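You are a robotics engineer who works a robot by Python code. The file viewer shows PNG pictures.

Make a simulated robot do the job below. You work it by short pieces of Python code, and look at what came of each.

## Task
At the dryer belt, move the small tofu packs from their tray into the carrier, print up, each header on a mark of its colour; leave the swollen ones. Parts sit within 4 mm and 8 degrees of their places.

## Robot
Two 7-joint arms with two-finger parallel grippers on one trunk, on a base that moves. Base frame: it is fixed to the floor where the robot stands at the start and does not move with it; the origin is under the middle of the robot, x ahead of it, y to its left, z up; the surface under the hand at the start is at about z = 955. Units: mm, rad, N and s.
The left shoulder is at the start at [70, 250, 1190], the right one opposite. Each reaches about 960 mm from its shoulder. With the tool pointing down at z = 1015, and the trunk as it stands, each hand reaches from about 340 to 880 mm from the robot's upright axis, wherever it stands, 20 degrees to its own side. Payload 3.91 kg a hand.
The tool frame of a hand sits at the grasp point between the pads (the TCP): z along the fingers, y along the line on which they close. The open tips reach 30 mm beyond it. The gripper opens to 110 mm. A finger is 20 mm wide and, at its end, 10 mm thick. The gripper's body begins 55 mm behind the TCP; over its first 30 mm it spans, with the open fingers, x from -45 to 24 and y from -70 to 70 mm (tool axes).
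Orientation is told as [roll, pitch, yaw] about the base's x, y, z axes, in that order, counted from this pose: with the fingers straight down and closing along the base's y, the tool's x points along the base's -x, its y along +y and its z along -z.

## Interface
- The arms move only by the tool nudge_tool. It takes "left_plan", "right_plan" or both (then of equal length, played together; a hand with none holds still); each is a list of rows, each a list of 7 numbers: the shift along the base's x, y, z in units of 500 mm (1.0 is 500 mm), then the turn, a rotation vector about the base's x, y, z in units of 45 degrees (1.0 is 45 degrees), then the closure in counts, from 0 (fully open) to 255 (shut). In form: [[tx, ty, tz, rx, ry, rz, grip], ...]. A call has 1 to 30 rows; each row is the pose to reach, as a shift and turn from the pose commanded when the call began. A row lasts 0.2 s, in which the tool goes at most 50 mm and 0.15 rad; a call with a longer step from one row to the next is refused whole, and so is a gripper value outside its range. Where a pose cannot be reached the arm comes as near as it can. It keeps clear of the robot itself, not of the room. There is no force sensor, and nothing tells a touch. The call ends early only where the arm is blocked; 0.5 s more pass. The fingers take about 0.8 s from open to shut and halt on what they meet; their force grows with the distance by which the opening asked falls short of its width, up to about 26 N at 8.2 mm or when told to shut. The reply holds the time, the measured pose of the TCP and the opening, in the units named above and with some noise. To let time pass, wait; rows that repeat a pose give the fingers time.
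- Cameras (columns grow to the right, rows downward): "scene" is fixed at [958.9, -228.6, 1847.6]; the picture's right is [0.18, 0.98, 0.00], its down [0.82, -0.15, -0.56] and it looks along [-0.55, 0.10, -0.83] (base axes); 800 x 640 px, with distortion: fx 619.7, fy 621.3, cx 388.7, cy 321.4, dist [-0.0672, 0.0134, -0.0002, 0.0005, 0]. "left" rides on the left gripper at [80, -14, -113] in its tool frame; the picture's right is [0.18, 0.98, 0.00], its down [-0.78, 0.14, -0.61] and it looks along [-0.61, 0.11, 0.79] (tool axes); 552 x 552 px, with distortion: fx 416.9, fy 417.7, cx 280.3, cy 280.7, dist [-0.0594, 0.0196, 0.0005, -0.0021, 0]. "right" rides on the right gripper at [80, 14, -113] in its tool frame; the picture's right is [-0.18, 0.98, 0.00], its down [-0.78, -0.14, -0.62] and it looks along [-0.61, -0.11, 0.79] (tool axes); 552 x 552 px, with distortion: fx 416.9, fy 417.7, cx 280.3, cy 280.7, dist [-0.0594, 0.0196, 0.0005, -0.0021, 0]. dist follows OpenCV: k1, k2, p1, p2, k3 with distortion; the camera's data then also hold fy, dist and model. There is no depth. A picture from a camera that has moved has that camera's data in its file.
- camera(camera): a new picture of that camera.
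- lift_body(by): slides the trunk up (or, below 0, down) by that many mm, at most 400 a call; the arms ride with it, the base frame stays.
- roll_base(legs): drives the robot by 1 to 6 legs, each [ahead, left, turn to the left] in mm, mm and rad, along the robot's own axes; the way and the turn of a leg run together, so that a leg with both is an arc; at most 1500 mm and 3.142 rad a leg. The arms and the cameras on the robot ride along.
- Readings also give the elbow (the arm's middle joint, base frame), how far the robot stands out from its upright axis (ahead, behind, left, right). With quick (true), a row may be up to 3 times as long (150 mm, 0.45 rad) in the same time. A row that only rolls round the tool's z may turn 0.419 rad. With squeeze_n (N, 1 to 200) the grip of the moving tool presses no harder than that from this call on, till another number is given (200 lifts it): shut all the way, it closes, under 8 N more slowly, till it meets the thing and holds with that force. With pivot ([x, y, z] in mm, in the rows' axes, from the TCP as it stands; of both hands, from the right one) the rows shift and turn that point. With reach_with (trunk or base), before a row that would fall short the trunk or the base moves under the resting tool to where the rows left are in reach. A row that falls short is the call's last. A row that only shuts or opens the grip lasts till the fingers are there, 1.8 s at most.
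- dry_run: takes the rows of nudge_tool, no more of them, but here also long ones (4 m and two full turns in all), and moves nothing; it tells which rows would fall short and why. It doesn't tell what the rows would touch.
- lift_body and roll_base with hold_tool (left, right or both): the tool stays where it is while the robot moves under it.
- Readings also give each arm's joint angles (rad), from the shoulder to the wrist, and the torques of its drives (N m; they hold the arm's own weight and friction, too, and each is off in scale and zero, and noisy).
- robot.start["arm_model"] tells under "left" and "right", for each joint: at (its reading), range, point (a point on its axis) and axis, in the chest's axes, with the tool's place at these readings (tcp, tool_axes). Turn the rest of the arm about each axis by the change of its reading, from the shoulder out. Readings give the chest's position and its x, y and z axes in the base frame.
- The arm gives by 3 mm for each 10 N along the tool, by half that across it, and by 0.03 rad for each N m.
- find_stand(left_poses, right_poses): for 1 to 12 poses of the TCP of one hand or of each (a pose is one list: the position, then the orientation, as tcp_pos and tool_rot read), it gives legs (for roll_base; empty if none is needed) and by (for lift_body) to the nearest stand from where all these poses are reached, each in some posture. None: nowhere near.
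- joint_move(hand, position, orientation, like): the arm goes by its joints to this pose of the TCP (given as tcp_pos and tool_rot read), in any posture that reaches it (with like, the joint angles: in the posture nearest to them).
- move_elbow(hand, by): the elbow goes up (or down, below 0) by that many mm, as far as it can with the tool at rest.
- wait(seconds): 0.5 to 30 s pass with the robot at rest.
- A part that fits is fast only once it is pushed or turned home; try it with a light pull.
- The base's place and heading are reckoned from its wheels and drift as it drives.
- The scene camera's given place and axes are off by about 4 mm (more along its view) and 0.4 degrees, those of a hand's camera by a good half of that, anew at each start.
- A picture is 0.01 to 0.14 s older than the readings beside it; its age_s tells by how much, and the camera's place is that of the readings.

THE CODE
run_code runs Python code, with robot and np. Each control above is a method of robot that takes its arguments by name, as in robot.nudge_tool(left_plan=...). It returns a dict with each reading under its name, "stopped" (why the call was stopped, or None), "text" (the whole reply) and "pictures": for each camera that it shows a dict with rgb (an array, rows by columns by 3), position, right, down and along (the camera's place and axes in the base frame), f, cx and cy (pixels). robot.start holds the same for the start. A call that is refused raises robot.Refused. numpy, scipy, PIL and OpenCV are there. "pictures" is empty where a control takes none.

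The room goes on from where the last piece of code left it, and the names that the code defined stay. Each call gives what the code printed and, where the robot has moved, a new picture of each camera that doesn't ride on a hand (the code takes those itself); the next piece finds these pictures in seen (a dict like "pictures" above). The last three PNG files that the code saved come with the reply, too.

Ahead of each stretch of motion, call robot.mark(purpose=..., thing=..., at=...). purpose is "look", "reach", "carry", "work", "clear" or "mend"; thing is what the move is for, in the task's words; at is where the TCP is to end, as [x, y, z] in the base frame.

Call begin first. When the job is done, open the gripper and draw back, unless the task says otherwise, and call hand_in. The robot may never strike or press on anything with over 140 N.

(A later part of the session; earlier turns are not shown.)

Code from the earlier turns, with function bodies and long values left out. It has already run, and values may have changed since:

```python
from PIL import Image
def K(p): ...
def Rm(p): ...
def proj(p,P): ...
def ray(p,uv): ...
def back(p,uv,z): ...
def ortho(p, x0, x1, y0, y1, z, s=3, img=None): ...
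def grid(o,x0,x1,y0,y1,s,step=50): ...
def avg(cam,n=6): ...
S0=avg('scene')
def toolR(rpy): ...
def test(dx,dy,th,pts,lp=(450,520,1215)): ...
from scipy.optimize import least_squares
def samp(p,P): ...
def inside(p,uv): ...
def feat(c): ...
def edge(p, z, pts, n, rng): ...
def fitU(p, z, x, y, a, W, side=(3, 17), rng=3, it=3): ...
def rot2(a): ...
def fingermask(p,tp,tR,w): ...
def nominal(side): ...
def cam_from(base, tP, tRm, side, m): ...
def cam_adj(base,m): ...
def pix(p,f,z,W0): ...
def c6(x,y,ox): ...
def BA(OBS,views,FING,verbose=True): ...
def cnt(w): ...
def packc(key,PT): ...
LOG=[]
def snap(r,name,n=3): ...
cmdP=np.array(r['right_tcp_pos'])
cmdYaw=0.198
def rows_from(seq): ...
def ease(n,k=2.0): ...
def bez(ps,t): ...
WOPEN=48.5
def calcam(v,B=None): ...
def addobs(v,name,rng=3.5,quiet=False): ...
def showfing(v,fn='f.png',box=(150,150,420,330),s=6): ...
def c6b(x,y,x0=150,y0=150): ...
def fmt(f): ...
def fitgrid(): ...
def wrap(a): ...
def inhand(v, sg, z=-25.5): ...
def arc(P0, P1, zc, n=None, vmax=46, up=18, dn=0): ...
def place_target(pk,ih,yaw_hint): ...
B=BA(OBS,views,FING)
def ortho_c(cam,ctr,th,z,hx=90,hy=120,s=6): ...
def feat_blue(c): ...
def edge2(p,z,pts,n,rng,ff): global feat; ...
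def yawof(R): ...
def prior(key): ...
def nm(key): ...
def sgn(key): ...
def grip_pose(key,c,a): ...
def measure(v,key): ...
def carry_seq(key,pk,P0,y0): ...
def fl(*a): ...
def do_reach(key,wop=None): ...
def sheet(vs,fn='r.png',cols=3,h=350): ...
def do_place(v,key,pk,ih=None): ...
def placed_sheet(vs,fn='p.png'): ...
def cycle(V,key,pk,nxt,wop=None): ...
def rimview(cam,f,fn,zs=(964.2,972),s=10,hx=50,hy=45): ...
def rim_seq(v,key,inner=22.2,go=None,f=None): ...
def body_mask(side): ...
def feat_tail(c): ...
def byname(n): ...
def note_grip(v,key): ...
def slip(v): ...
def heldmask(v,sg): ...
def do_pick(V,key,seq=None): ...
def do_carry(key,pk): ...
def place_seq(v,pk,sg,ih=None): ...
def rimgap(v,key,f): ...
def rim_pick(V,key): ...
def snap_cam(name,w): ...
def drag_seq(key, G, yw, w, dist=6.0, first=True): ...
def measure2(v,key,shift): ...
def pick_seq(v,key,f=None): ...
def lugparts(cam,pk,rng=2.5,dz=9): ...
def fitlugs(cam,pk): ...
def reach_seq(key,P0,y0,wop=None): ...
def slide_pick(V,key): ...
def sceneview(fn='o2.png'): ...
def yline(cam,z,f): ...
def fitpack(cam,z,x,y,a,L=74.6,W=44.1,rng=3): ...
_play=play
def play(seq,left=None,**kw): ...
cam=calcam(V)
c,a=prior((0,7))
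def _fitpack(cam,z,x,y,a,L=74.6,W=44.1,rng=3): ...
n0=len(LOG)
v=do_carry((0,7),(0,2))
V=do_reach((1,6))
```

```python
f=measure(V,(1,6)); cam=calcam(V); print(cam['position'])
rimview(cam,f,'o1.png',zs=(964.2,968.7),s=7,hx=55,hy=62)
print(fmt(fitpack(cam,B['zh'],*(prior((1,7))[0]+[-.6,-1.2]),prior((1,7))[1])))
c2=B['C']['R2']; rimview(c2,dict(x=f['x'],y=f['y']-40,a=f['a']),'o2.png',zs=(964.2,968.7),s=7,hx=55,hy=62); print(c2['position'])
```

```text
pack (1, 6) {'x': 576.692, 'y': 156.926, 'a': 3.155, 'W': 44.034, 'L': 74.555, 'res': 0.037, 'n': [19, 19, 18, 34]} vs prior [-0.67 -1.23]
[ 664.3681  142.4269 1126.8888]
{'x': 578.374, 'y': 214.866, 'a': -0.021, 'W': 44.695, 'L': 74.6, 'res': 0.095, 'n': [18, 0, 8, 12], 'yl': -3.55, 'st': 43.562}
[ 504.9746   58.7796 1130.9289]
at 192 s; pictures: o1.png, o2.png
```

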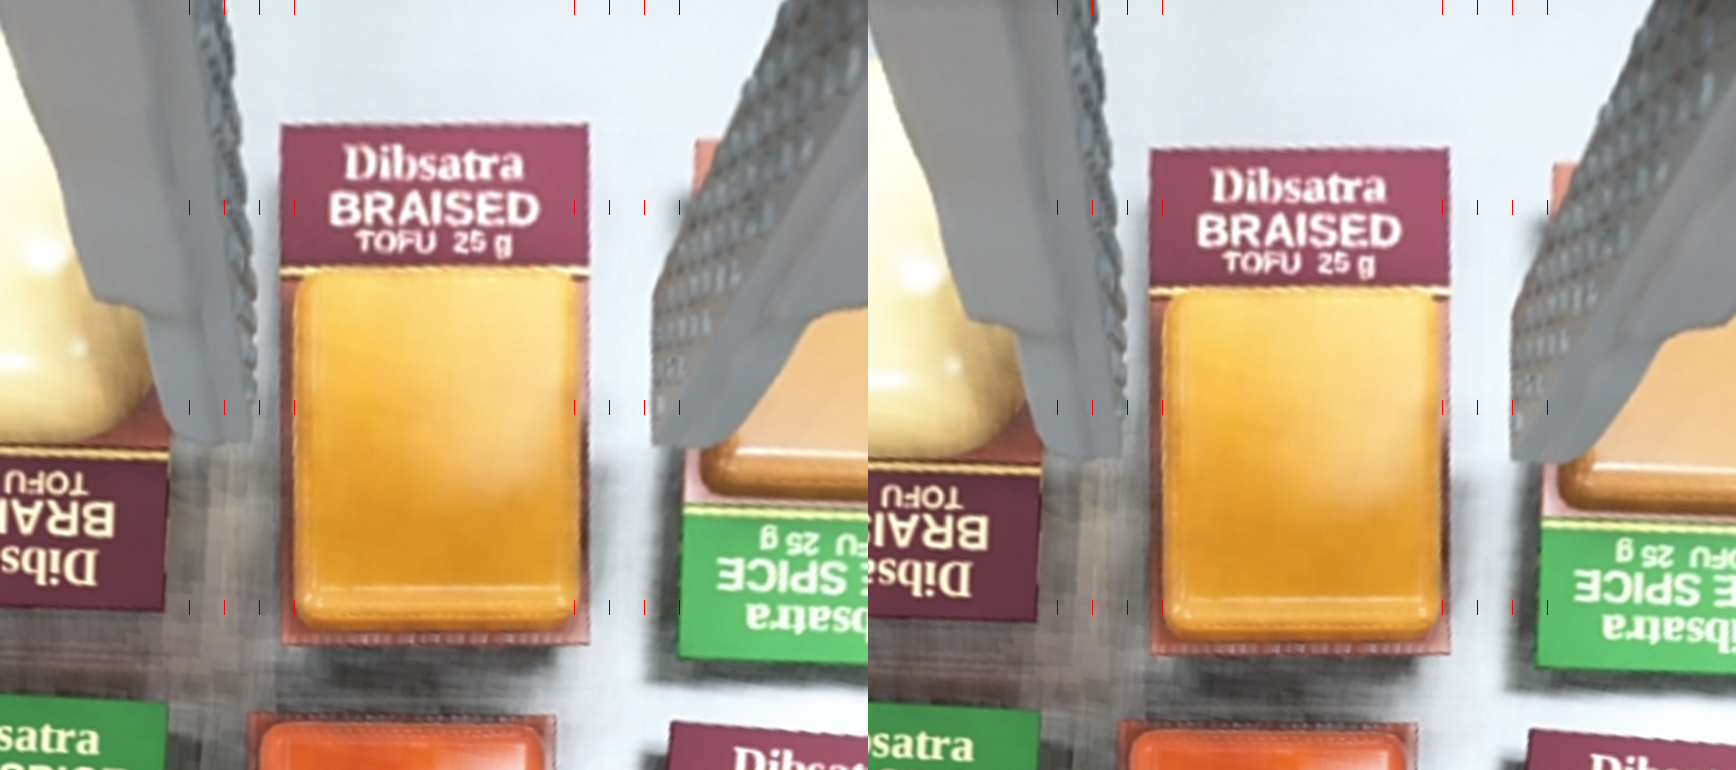

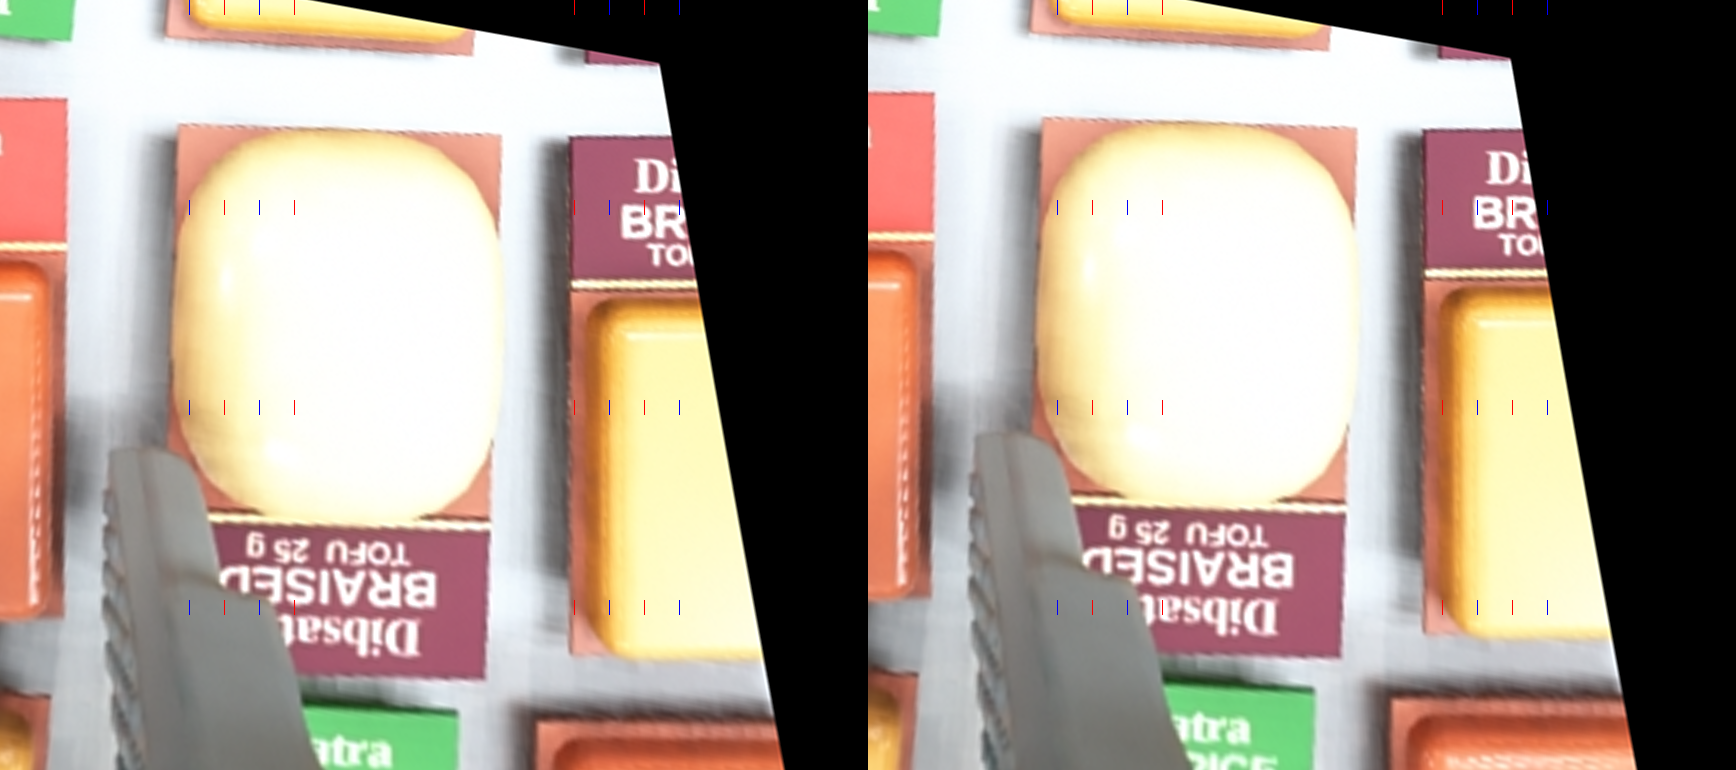

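```python
def high_pick(V,key,dz=4):
    seq,G=pick_seq(V,key); seq=[seq[0]]+[([p_[0],p_[1],p_[2]+dz],y_,g_) for p_,y_,g_ in seq[1:]]
    return do_pick(V,key,seq)
n0=len(LOG)
high_pick(V,(1,6)); v=do_carry((1,6),(1,4)); do_place(v,(1,6),(1,4)); V=do_reach((1,7))
placed_sheet(LOG[n0:])
cam=calcam(V); c,a=prior((1,7)); rimview(cam,dict(x=c[0],y=c[1],a=a),'o1.png',zs=(964.2,),s=7,hx=55,hy=55)
f=measure(V,(1,7))
```

```text
pack (1, 6) {'x': 576.692, 'y': 156.926, 'a': 3.155, 'W': 44.034, 'L': 74.555, 'res': 0.037, 'n': [19, 19, 18, 34]} vs prior [-0.67 -1.23]
  shift [ 0.42 -0.04] 0.0078
G16 cmd [586.6 158.8 992.5] -3.129 | tcp-cmd [-0.6 -0.9  0.1] [-0.005   0.0029  0.0001] | cam-cmd [ 0.6 -1.4  1.2] [-0.0046  0.0012  0.0017] w 41.8 stopped None
  at grip {'x': 9.001, 'y': -0.271, 'a': 0.001, 'W': 44.355, 'L': 74.979, 'res': 0.03, 'n': [19, 19, 8, 21]}
H14 cmd [ 567.2 -409.2 1018. ] -3.177 | tcp-cmd [-0.7 -1.8  1.4] [ 0.001  -0.      0.0019] | cam-cmd [-2.  -3.1  0.9] [-0.0003 -0.0022  0.0055] w 41.8 stopped None
  slip [0. 0.] 1.0 lugs {'c': array([ 557.4381, -409.8994]), 'sh': array([-0.55, -0.49]), 'n': (8, 9)}
  shift [0.57 1.18] -0.0037
D14 cmd [ 567.8 -408.   994. ] -3.18 | tcp-cmd [-0.3 -0.9  1.9] [ 0.0001  0.003  -0.0036] | cam-cmd [-0.4 -1.2  1.3] [-0.0003 -0.0001 -0.0017] w 48.4 stopped None
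  dz 1.9 t 200.7
P17 cmd [ 571.6  207.2 1014. ] -3.177 | tcp-cmd [-1.3 -1.6  0.5] [-0.0009  0.003   0.0052] | cam-cmd [-1.4 -1.3  0.4] [-0.0038 -0.0009  0.0031] w 48.4 stopped None
  pack (1, 7) {'x': 579.056, 'y': 215.902, 'a': -0.022, 'W': 44.023, 'L': 74.6, 'res': 0.05, 'n': [19, 0, 14, 34], 'yl': 0.05, 'st': 63.081} vs prior [-2.08 -0.59]
at 206 s; pictures: scene, p.png, o1.png
```

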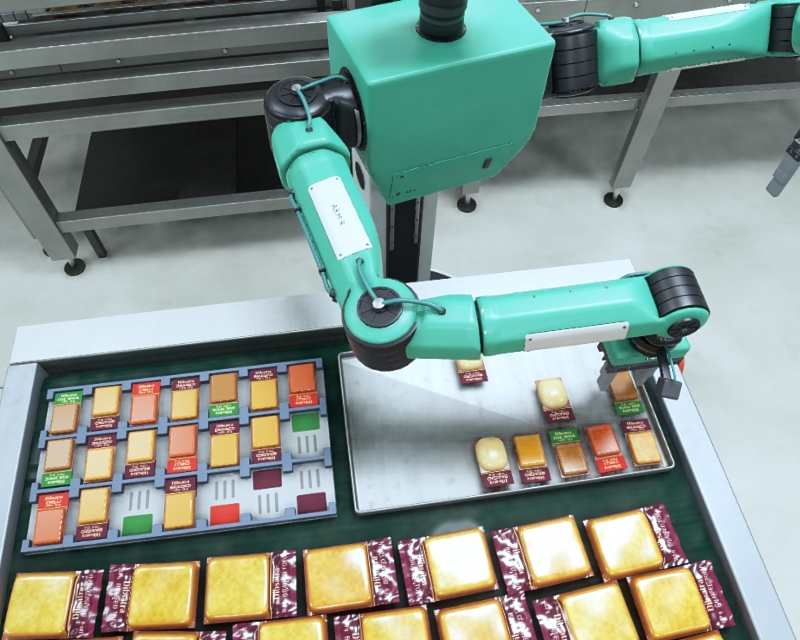

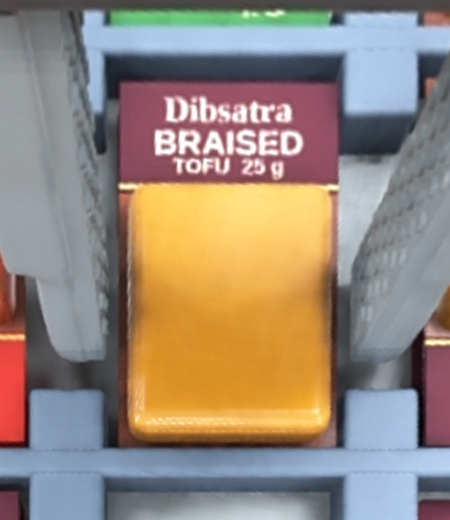

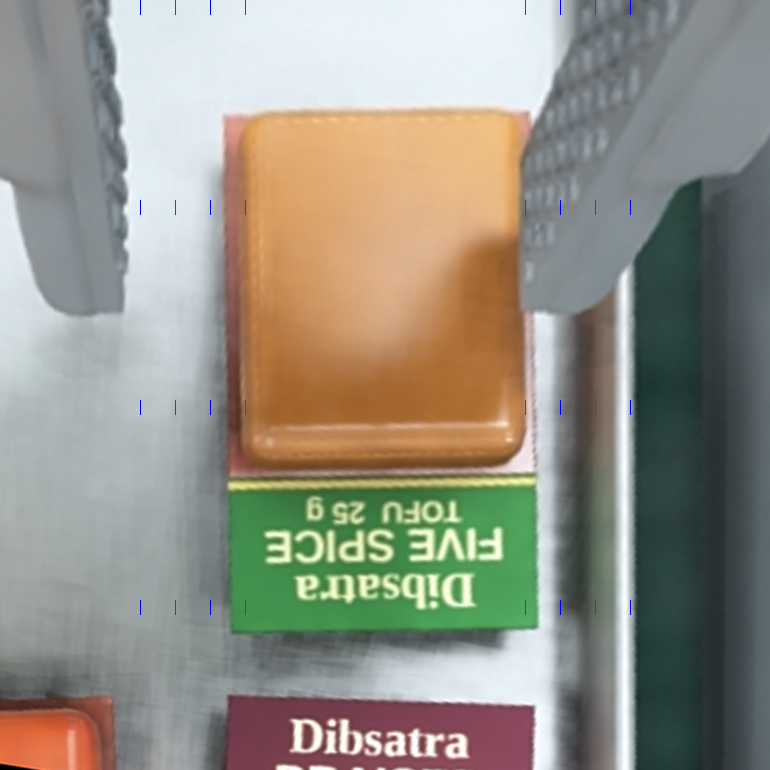

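```python
print('last pack moved in the hand at release:',slip(byname('D14')))
def slide_pick(V,key,dist=8.0):
    f=measure(V,key); G,yw=grip_pose(key,np.array([f['x'],f['y']]),f['a']); s=1 if key[1]==0 else -1
    Gc=cmdP[:2]+G-V['P'][:2]; yw=cmdYaw+.8*wrap(yw-yawof(V['R']))
    seq=drag_seq(key,Gc,yw,V['w'],dist)
    robot.mark(purpose='work',thing=nm(key),at=fl(G[0],G[1]+s*(dist-.5),1008))
    r=play(seq); v=snap(r,'S%d%d'%key); assert not r['stopped']
    cam=calcam(v); g=fitpack(cam,B['zh'],f['x'],f['y']+s*(dist-.3),f['a'],rng=2.5); print('  after slide',fmt(g))
    assert g and abs(g['W']-44.1)<.7 and g['res']<.2 and s*(g['y']-f['y'])>dist-1.8,'not slid'
    seq,G=pick_seq(v,key,g); robot.mark(purpose='reach',thing=nm(key),at=fl(*G,990))
    return do_pick(v,key,seq)
_place_seq=place_seq
def place_seq(v,pk,sg,ih=None):
    seq=_place_seq(v,pk,sg,ih); b=-0.6 if sg>0 else 0
    return [([p_[0]+b,p_[1],p_[2]],y_,g_) for p_,y_,g_ in seq]
n0=len(LOG)
slide_pick(V,(1,7)); v=do_carry((1,7),(2,2)); do_place(v,(1,7),(2,2)); V=do_reach((2,4))
placed_sheet(LOG[n0:])
cam=calcam(V); c,a=prior((2,4)); rimview(cam,dict(x=c[0],y=c[1],a=a),'o1.png',zs=(964.2,973),s=7,hx=55,hy=62)
f=measure(V,(2,4))
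```

```text
last pack moved in the hand at release: (array([-1.    ,  0.3333]), np.float32(0.96736836))
  pack (1, 7) {'x': 579.056, 'y': 215.902, 'a': -0.022, 'W': 44.023, 'L': 74.6, 'res': 0.05, 'n': [19, 0, 14, 34], 'yl': 0.05, 'st': 63.081} vs prior [-2.08 -0.59]
S17 cmd [ 571.2  210.  1006.9] -3.17 | tcp-cmd [ 0.6 -2.3  1.6] [-0.0009  0.003  -0.0025] | cam-cmd [-0.3 -1.6  1.6] [-0.0013  0.0004 -0.0047] w 48.4 stopped None
  after slide {'x': 580.19, 'y': 208.221, 'a': -0.022, 'W': 44.289, 'L': 74.6, 'res': 0.017, 'n': [19, 0, 32, 22], 'yl': -0.15, 'st': 72.857}
  shift [-0.14  0.33] 0.0099
G17 cmd [571.  210.4 988.5] -3.162 | tcp-cmd [-0.6 -1.2 -0.5] [-0.0041 -0.0039 -0.0045] | cam-cmd [ 0.5 -0.6  1. ] [-0.0072 -0.0051 -0.003 ] w 41.6 stopped None
  at grip {'x': -8.924, 'y': -0.212, 'a': 3.143, 'W': 44.294, 'L': 74.6, 'res': 0.048, 'n': [19, 0, 20, 16], 'yl': -0.1, 'st': 78.966}
H22 cmd [ 628.  -535.2 1014. ] -3.177 | tcp-cmd [-1.1 -0.9  1.5] [0.001  0.001  0.0047] | cam-cmd [-1.1 -1.   1.1] [-0.001  -0.0001  0.005 ] w 41.6 stopped None
  slip [0. 0.] 0.96 lugs {'c': array([ 635.8377, -536.1442]), 'sh': array([-0.86, -0.1 ]), 'n': (5, 4)}
  shift [0.03 0.11] -0.0049
D22 cmd [ 628.  -535.1  990. ] -3.18 | tcp-cmd [ 0.2 -0.8 -0.4] [ 0.001  -0.     -0.0009] | cam-cmd [-2.  -2.4  1.1] [-0.001  -0.0014 -0.002 ] w 48.6 stopped None
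  dz 1.1 t 216.6
P24 cmd [ 649.4   39.9 1014. ] -3.212 | tcp-cmd [-1.1 -1.3  1.3] [-0.0009  0.0011  0.0019] | cam-cmd [-1.9 -3.3  0.8] [-0.0041  0.0016  0.0056] w 48.6 stopped None
  pack (2, 4) {'x': 656.51, 'y': 36.677, 'a': -0.065, 'W': 44.094, 'L': 74.6, 'res': 0.099, 'n': [18, 0, 34, 20], 'yl': 0.1, 'st': 97.678} vs prior [-2.03 -2.  ]
at 221 s; pictures: scene, p.png, o1.png
```

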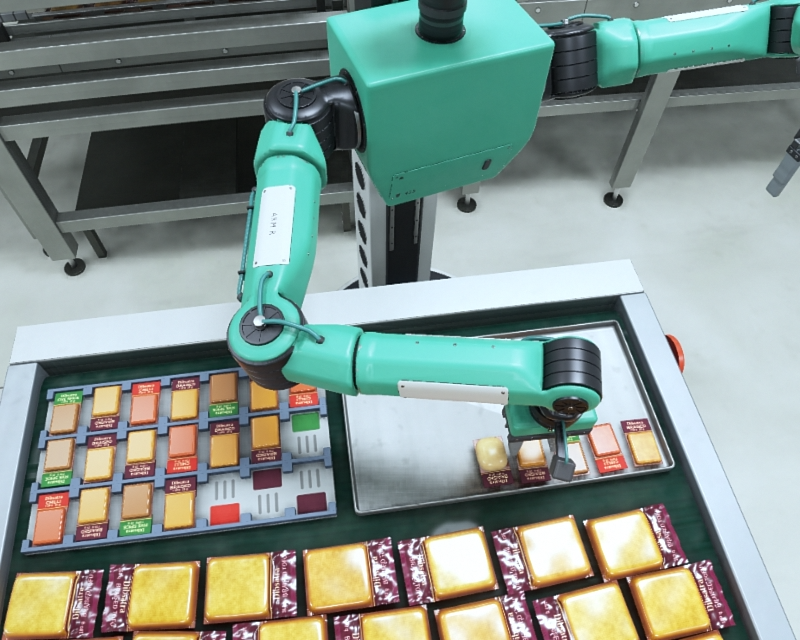

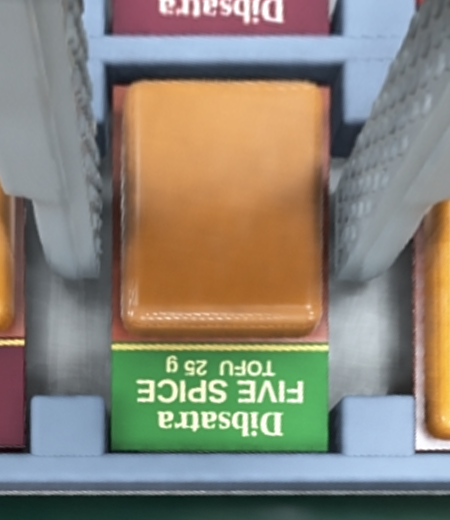

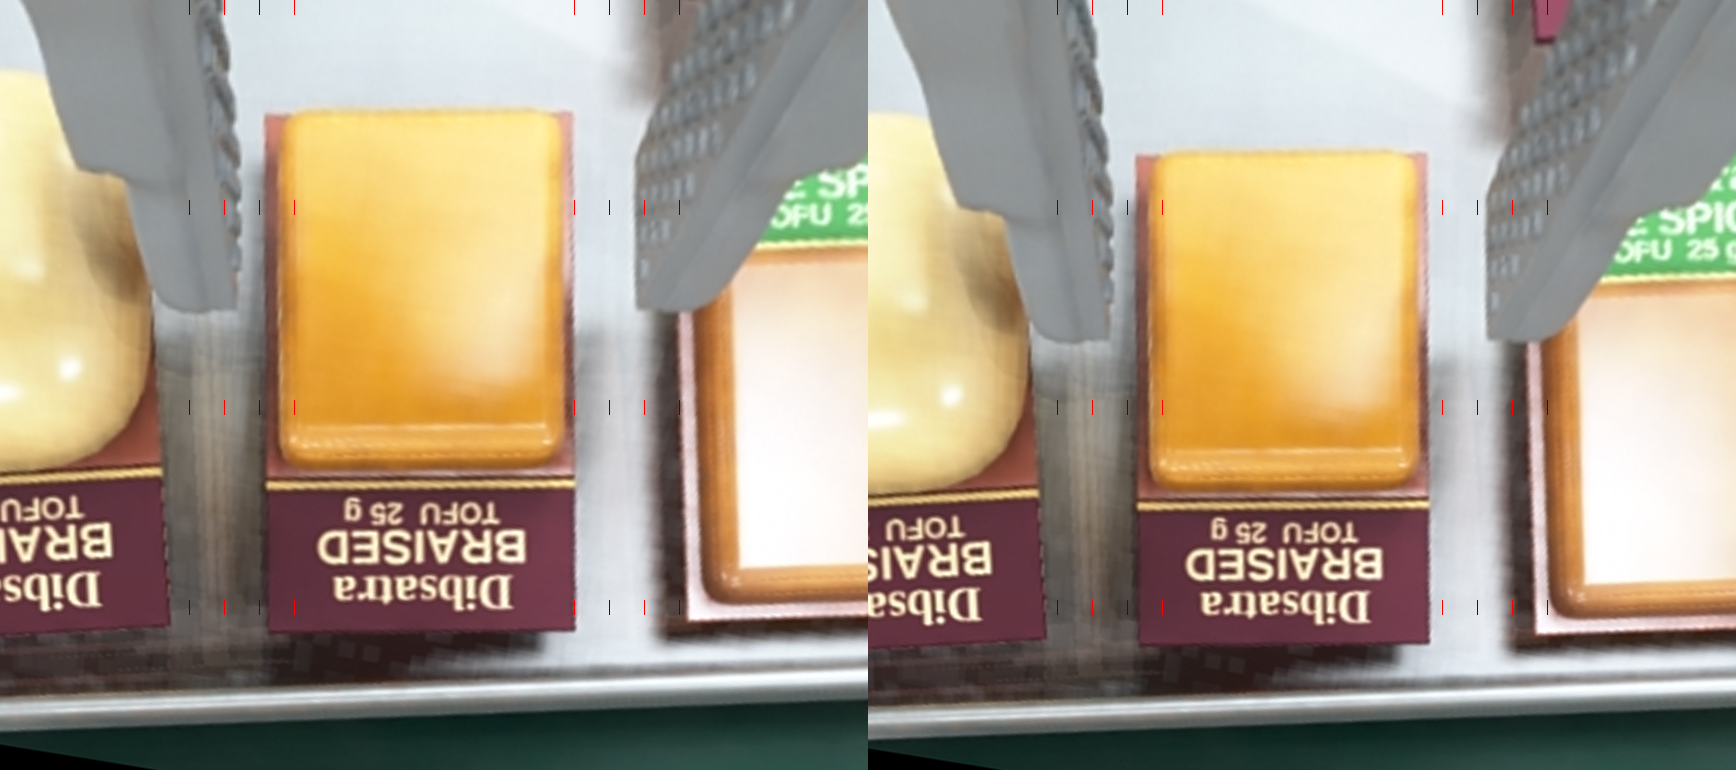

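```python
def place_seq(v,pk,sg,ih=None):
    seq=_place_seq(v,pk,sg,ih); b=-0.7 if sg>0 else -0.3
    return [([p_[0]+b,p_[1],p_[2]],y_,g_) for p_,y_,g_ in seq]
n0=len(LOG)
high_pick(V,(2,4)); v=do_carry((2,4),(2,6)); do_place(v,(2,4),(2,6)); V=do_reach((2,5))
placed_sheet(LOG[n0:])
V=cycle(V,(2,5),(1,6),(2,6))
placed_sheet(LOG[n0:])
cam=calcam(V); c,a=prior((2,6)); rimview(cam,dict(x=c[0],y=c[1],a=a),'o1.png',zs=(964.2,),s=7,hx=55,hy=62)
f=measure(V,(2,6))
```

```text
pack (2, 4) {'x': 656.51, 'y': 36.677, 'a': -0.065, 'W': 44.094, 'L': 74.6, 'res': 0.099, 'n': [18, 0, 34, 20], 'yl': 0.1, 'st': 97.678} vs prior [-2.03 -2.  ]
  shift [-0.37 -0.33] 0.002
G24 cmd [649.   39.6 992.5] -3.21 | tcp-cmd [-1.6 -1.4  1.2] [-0.0011 -0.0009  0.0013] | cam-cmd [-1.6 -1.6  1.6] [-0.0015  0.0003  0.002 ] w 41.5 stopped None
  at grip {'x': -9.199, 'y': -0.238, 'a': 3.143, 'W': 44.341, 'L': 74.6, 'res': 0.067, 'n': [18, 0, 21, 17], 'yl': 0.0, 'st': 102.431}
H26 cmd [ 636.1 -287.5 1018. ] -3.177 | tcp-cmd [ 1.1 -3.   0.8] [ 0.0042  0.0058 -0.0044] | cam-cmd [-0.2 -3.3  0.9] [ 0.0027  0.0025 -0.0039] w 41.5 stopped None
  slip [0. 0.] 1.0 lugs {'c': array([ 644.6241, -288.7644]), 'sh': array([-0.49, -0.36]), 'n': (4, 3)}
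  shift [-1.14  2.01] 0.0041
D26 cmd [ 634.7 -285.5  994. ] -3.174 | tcp-cmd [ 0.6 -1.1  1.2] [-0.0011 -0.002  -0.0003] | cam-cmd [ 0.5 -1.8  1.6] [ 0.0005 -0.0048  0.0025] w 48.6 stopped None
  dz 1.5 t 228.1
P25 cmd [ 667.6   97.  1014. ] -3.198 | tcp-cmd [-1.6  0.6  0.8] [-0.0021 -0.0019 -0.0028] | cam-cmd [-1.4 -2.   0.4] [-0.0018 -0.0043 -0.0021] w 48.6 stopped None
  pack (2, 5) {'x': 659.231, 'y': 97.008, 'a': 3.104, 'W': 44.142, 'L': 74.308, 'res': 0.073, 'n': [19, 19, 30, 34]} vs prior [0.41 0.08]
  shift [2.1  0.37] 0.0213
G25 cmd [669.7  97.4 988.5] -3.181 | tcp-cmd [-0.  -2.1  0.8] [-0.002  -0.0009 -0.0029] | cam-cmd [-0.4 -1.5  1.4] [-0.0028 -0.0008 -0.0012] w 41.4 stopped None
  at grip {'x': 10.578, 'y': -0.275, 'a': -0.0, 'W': 44.413, 'L': 74.552, 'res': 0.068, 'n': [19, 19, 6, 20]}
H16 cmd [ 573.  -285.4 1014. ] -3.175 | tcp-cmd [-1.  -0.8  0.8] [ 0.0009 -0.002   0.0002] | cam-cmd [-1.3 -1.8  2.1] [-0.0013 -0.0037  0.0013] w 41.4 stopped None
  slip [0. 0.] 1.0 lugs {'c': array([ 561.2724, -286.0929]), 'sh': array([-0.92, -0.52]), 'n': (3, 5)}
  shift [-0.02  0.  ] -0.0007
D16 cmd [ 572.2 -285.4  990. ] -3.176 | tcp-cmd [ 0.2 -0.6  2. ] [ 0.0009 -0.002   0.0006] | cam-cmd [-0.8 -2.6  0.5] [-0.002  -0.0027  0.0027] w 48.7 stopped None
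  dz 1.9 t 239.2
P26 cmd [ 653.1  154.4 1014. ] -3.124 | tcp-cmd [-0.  -0.7  1.6] [-0.002  -0.002  -0.0032] | cam-cmd [ 1.1 -2.1  1.4] [-0.0024 -0.0053 -0.0036] w 48.7 stopped None
  pack (2, 6) {'x': 661.22, 'y': 153.181, 'a': 0.0, 'W': 44.158, 'L': 74.6, 'res': 0.076, 'n': [19, 0, 34, 34], 'yl': -0.05, 'st': 94.046} vs prior [-1.11 -0.82]
at 243 s; pictures: scene, p.png, o1.png
```

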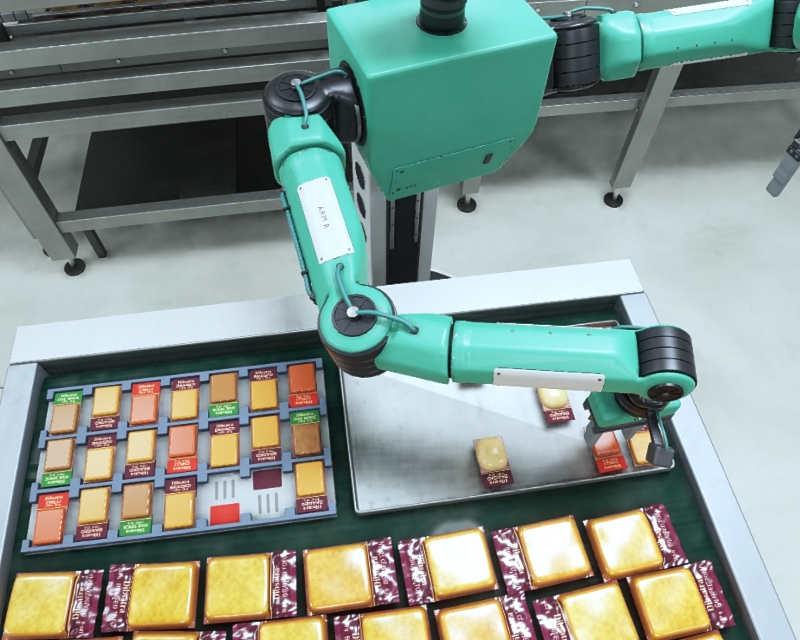

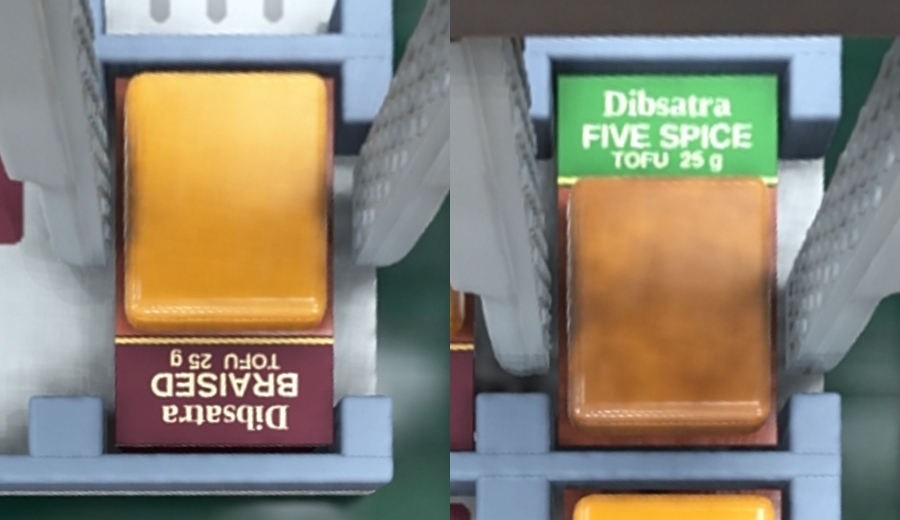

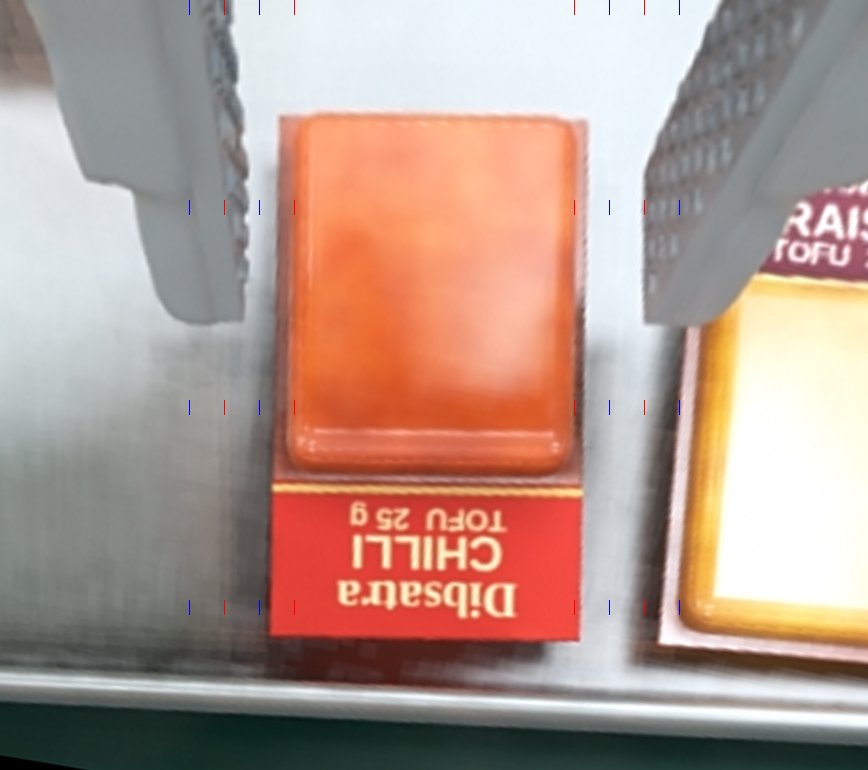

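```python
n0=len(LOG)
V=cycle(V,(2,6),(2,4),(2,7))
placed_sheet(LOG[n0:])
cam=calcam(V); c,a=prior((2,7)); rimview(cam,dict(x=c[0],y=c[1],a=a),'o1.png',zs=(964.2,),s=7,hx=55,hy=62)
f=measure(V,(2,7))
```

```text
pack (2, 6) {'x': 661.22, 'y': 153.181, 'a': 0.0, 'W': 44.158, 'L': 74.6, 'res': 0.076, 'n': [19, 0, 34, 34], 'yl': -0.05, 'st': 94.046} vs prior [-1.11 -0.82]
  shift [-1.44  0.18] -0.0139
G26 cmd [651.7 154.6 988.5] -3.135 | tcp-cmd [ 0.3 -0.5  0.8] [-0.003  -0.001  -0.0021] | cam-cmd [ 0.9 -1.3  0.6] [-0.0033 -0.0017 -0.    ] w 41.6 stopped None
  at grip {'x': -9.551, 'y': -0.21, 'a': 3.141, 'W': 44.35, 'L': 74.6, 'res': 0.03, 'n': [19, 0, 20, 16], 'yl': 0.05, 'st': 97.063}
H24 cmd [ 631.6 -411.3 1014. ] -3.175 | tcp-cmd [-0.2 -1.6 -0.1] [-0.001   0.001   0.0036] | cam-cmd [-1.3 -1.1  0.8] [-0.0032 -0.001   0.0038] w 41.6 stopped None
  slip [0. 0.] 0.99 lugs {'c': array([ 640.1313, -412.5159]), 'sh': array([-0.77, -0.29]), 'n': (5, 5)}
  shift [-0.25  0.25] -0.0037
D24 cmd [ 631.  -411.1  990. ] -3.177 | tcp-cmd [-0.5 -1.5  0.4] [-0.0049  0.0032 -0.0028] | cam-cmd [-1.1 -0.6  0.5] [-0.0028  0.0014 -0.0028] w 48.3 stopped None
  dz 0.4 t 251.2
P27 cmd [ 671.2  201.7 1014. ] -3.222 | tcp-cmd [ 0.8 -1.1  1.5] [-0.0018  0.0022 -0.004 ] | cam-cmd [ 0.2 -1.2  1.7] [-0.0028  0.0002 -0.0026] w 48.3 stopped None
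  pack (2, 7) {'x': 662.29, 'y': 210.929, 'a': 3.069, 'W': 43.318, 'L': 73.245, 'res': 0.073, 'n': [19, 17, 34, 13]} vs prior [-1.   -1.07]
at 256 s; pictures: scene, p.png, o1.png
```

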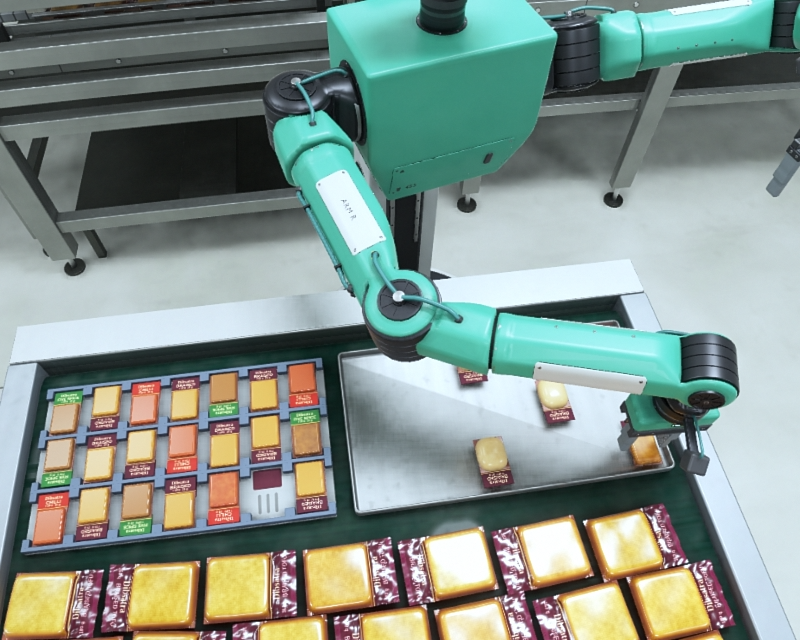

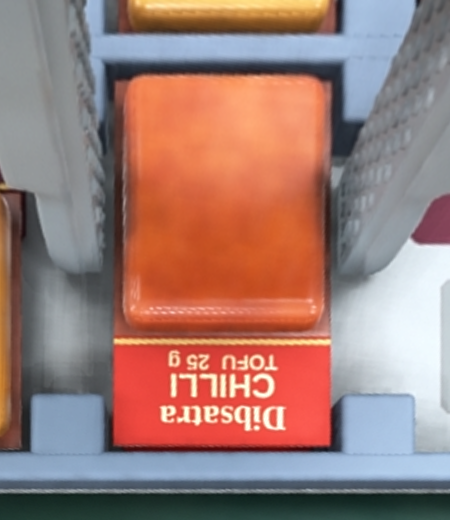

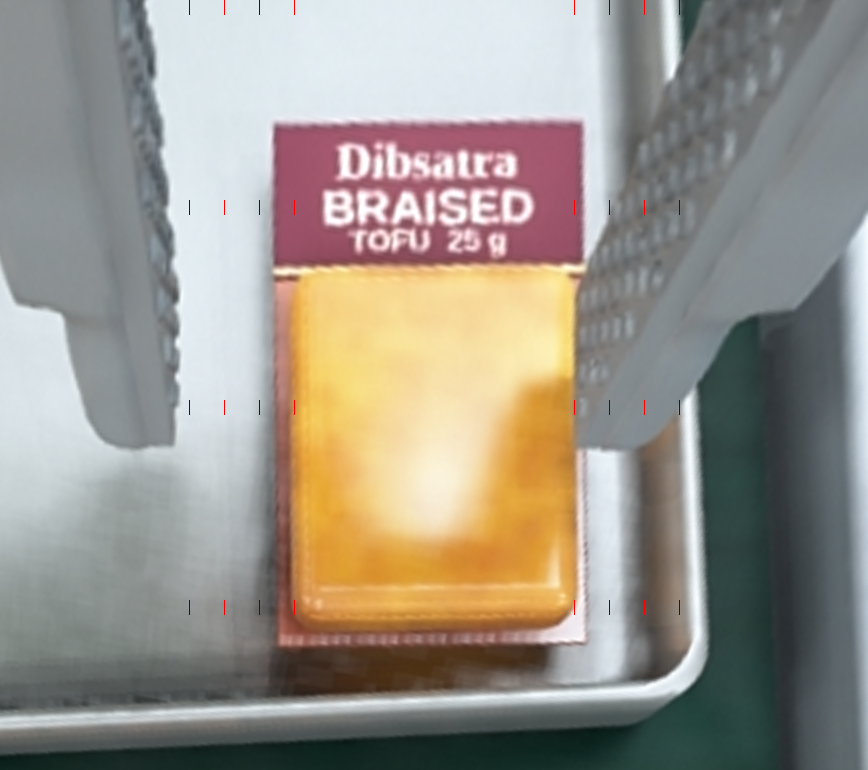

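```python
n0=len(LOG)
try:
    slide_pick(V,(2,7),6.5)
finally:
    v=LOG[-1]; Image.fromarray(v['p']['rgb'][60:360,130:460]).resize((990,900),Image.LANCZOS).save('r.png')
```

```text
pack (2, 7) {'x': 662.29, 'y': 210.929, 'a': 3.069, 'W': 43.318, 'L': 73.245, 'res': 0.073, 'n': [19, 17, 34, 13]} vs prior [-1.   -1.07]
S27 cmd [ 670.4  205.5 1006.9] -3.213 | tcp-cmd [ 0.  -1.5  1.9] [-0.0049  0.0014 -0.0043] | cam-cmd [-0.  -1.9  1.5] [-0.0038  0.0012 -0.0047] w 48.3 stopped None
  after slide {'x': 663.1, 'y': 205.913, 'a': 3.069, 'W': 44.129, 'L': 74.708, 'res': 0.031, 'n': [19, 12, 34, 20]}
  shift [1.7  1.51] 0.0035
G27 cmd [672.1 207.  988.5] -3.21 | tcp-cmd [-0.6 -0.6  1.5] [-0.0023 -0.0039  0.0009] | cam-cmd [ 1.  -2.1  2. ] [-0.0028 -0.0064  0.0042] w 41.3 stopped None
  at grip {'x': 9.042, 'y': -0.229, 'a': -0.002, 'W': 44.26, 'L': 74.751, 'res': 0.05, 'n': [19, 14, 7, 20]}
at 260 s; pictures: scene, r.png
```

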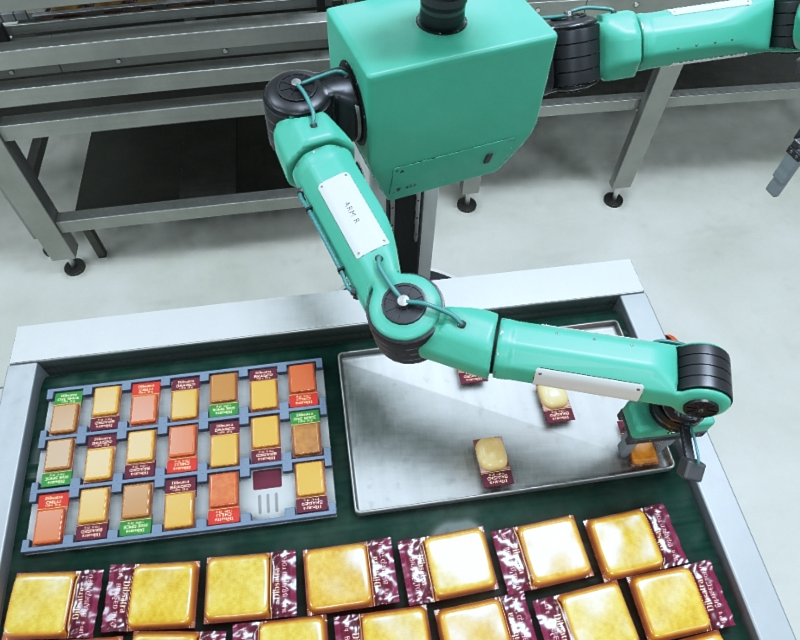

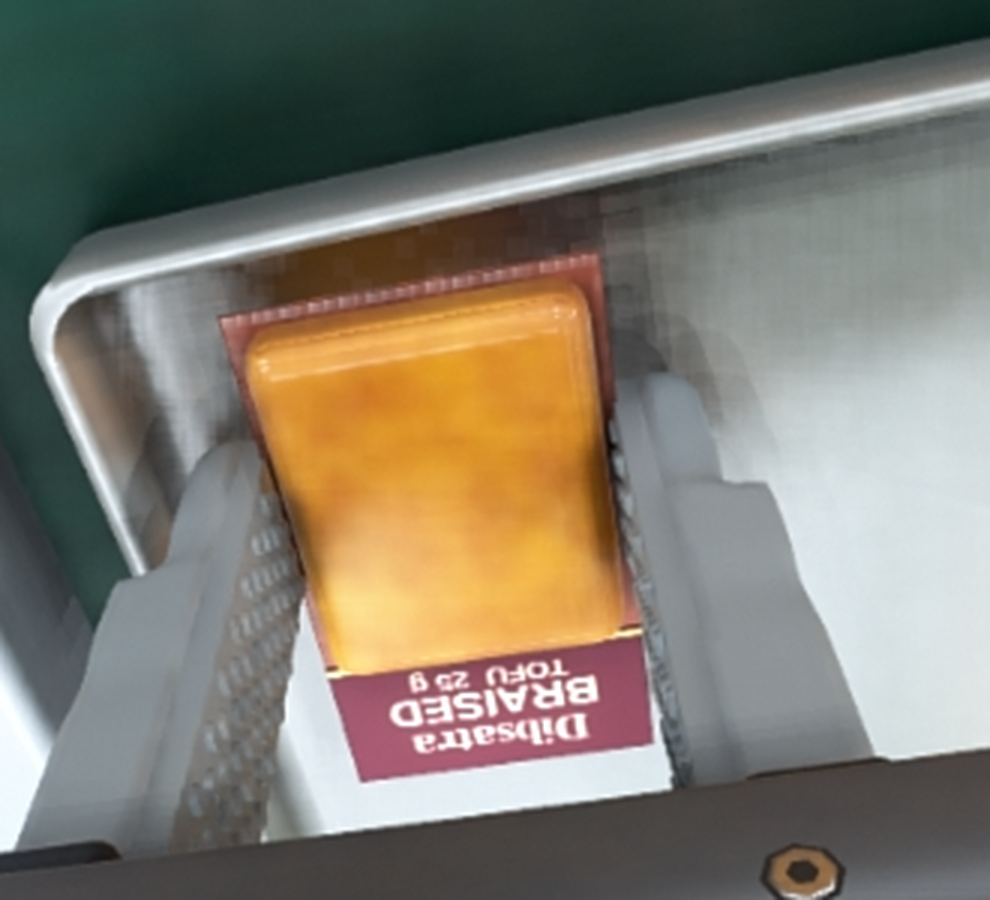

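```python
v=do_carry((2,7),(2,5)); do_place(v,(2,7),(2,5)); placed_sheet(LOG[n0:])
E=np.array([440,-270,1190.]); P0=cmdP.copy()
cv=np.array([P0]+[bez([P0+[0,0,20],P0+[0,0,110],E],t) for t in np.linspace(0,1,200)]); L=np.r_[0,np.cumsum(np.linalg.norm(np.diff(cv,axis=0),axis=1))]
w=np.array([.25,.45,.75,1,1,1,1,1,.8,.5,.2]); s=np.cumsum(w)/w.sum()
seq=[(np.array([np.interp(si*L[-1],L,cv[:,j]) for j in range(3)]),cmdYaw,cnt(WOPEN+(110-WOPEN)*np.clip((i-2)/5,0,1))) for i,si in enumerate(s)]
robot.mark(purpose='clear',thing='small tofu pack (braised)',at=fl(*E))
r=play(seq); print(r['text'])
cam=sceneview('o2.png')
Image.fromarray(np.hstack([ortho(cam_adj(S0,B['x'][:6]),420,730,-240,280,968,1.5),ortho(cam,420,730,-240,280,968,1.5)])).save('o1.png')
```

```text
H25 cmd [ 652.2 -350.1 1014. ] -3.174 | tcp-cmd [-0.   0.7  2.7] [-0.0031 -0.0039  0.0017] | cam-cmd [ 0.  -1.   1.8] [-0.0011 -0.0046  0.0025] w 41.3 stopped None
  slip [0. 0.] 1.0 lugs {'c': array([ 642.3735, -350.5425]), 'sh': array([-0.64, -0.23]), 'n': (6, 5)}
  shift [-0.84 -0.84] -0.0021
D25 cmd [ 650.7 -350.9  990. ] -3.175 | tcp-cmd [-0.1 -0.7  1.6] [-0.0031 -0.0029  0.0031] | cam-cmd [ 0.3 -1.6  1.7] [-0.0039 -0.0031  0.0051] w 48.3 stopped None
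  dz 1.6 t 266.2
time_s: 268.9
left_tcp_pos: [384.6, 514.1, 1216.3]
left_tool_rot: [0.001, 0.0, 0.199]
left_gripper_width: 110.1
left_joint angles: [2.047, 1.265, -1.58, 1.876, -1.288, 1.948, -2.475]
left_joint torques: [13.49, -8.11, 6.11, -4.9, 0.06, 0.42, -0.18]
left_elbow: [66.1, 651.7, 1266.2]
right_tcp_pos: [440.4, -270.8, 1192.8]
right_tool_rot: [0.003, 0.006, 3.111]
right_gripper_width: 109.7
right_joint angles: [1.609, 1.295, -1.016, 2.255, -1.168, 2.011, 1.281]
right_joint torques: [12.37, -1.66, 8.5, -2.78, 0.14, 0.16, -0.18]
right_elbow: [312.6, -580.1, 1215.3]
right joints allow a turn about the tool's z of: [1.745, -4.189]
trunk travel left (down, up): [-632.0, 308.0]
robot x, y, heading: [0.6, -2.9, 0.195]
stands out: [535.0, 290.0, 698.0, 709.0]
chest position: [2.3, 0.1, 1201.6]
chest axes: [[0.9806, 0.1962, -0.0025], [-0.1962, 0.9806, 0.0], [0.0025, 0.0005, 1.0]]
at 269 s; pictures: scene, p.png, o2.png, o1.png
```

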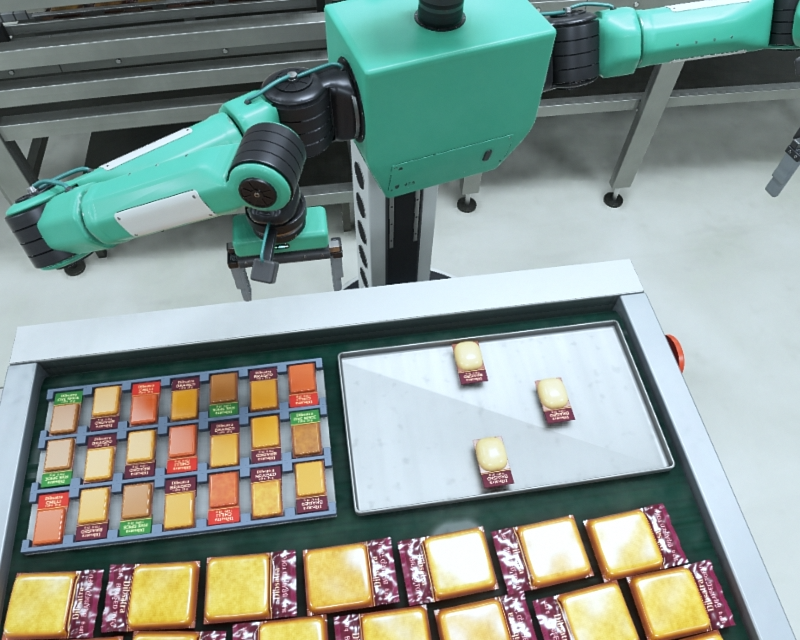

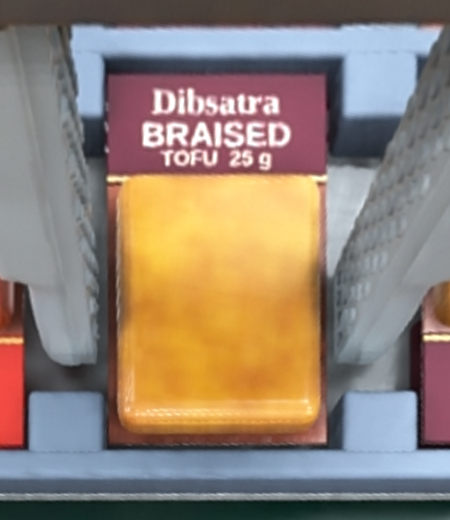

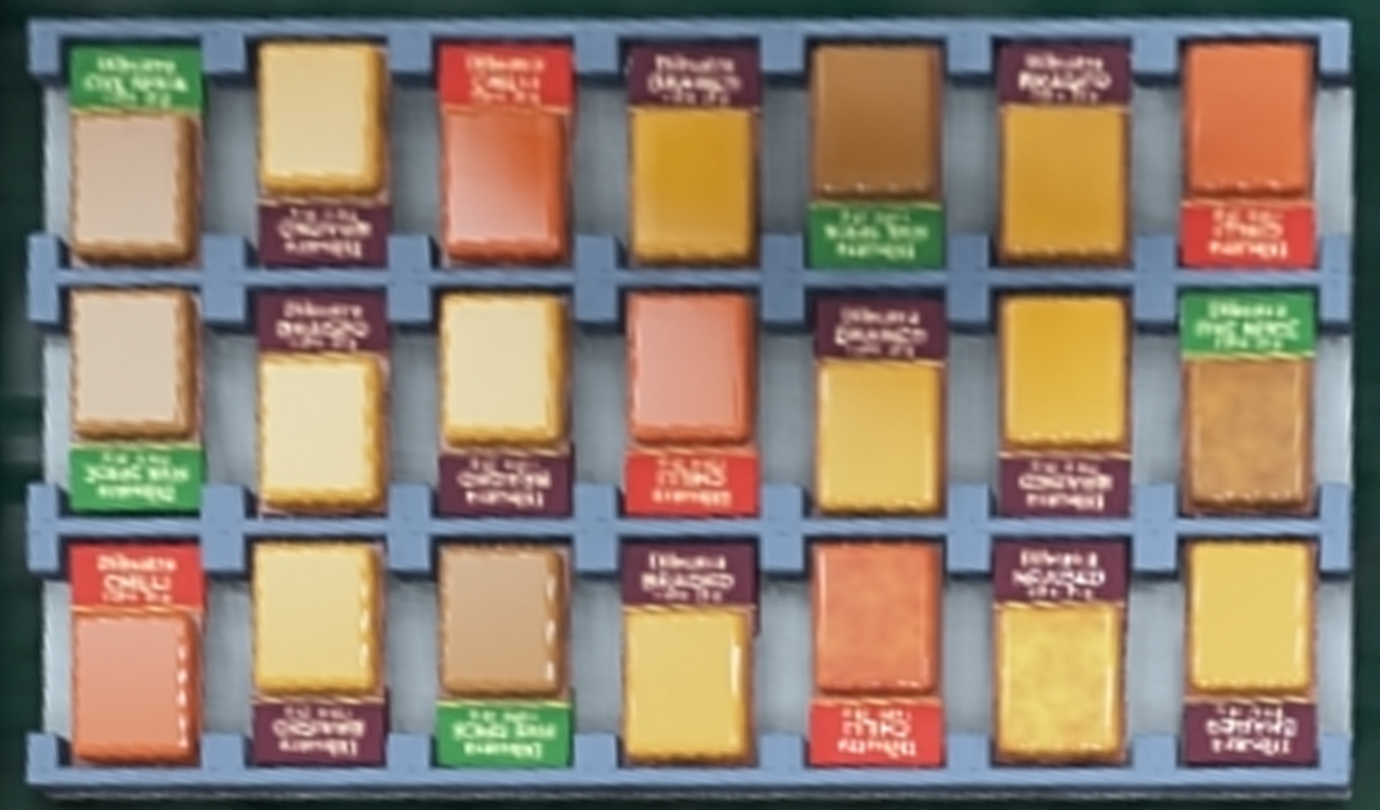

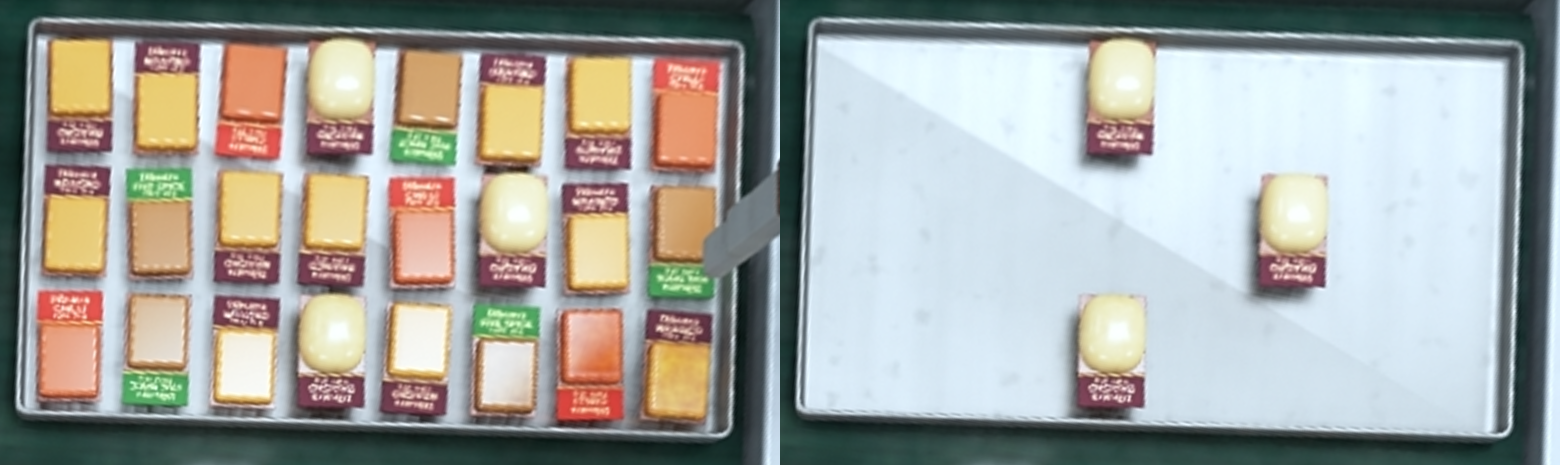

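Request:
hand_in()

```text
Handed in.
```

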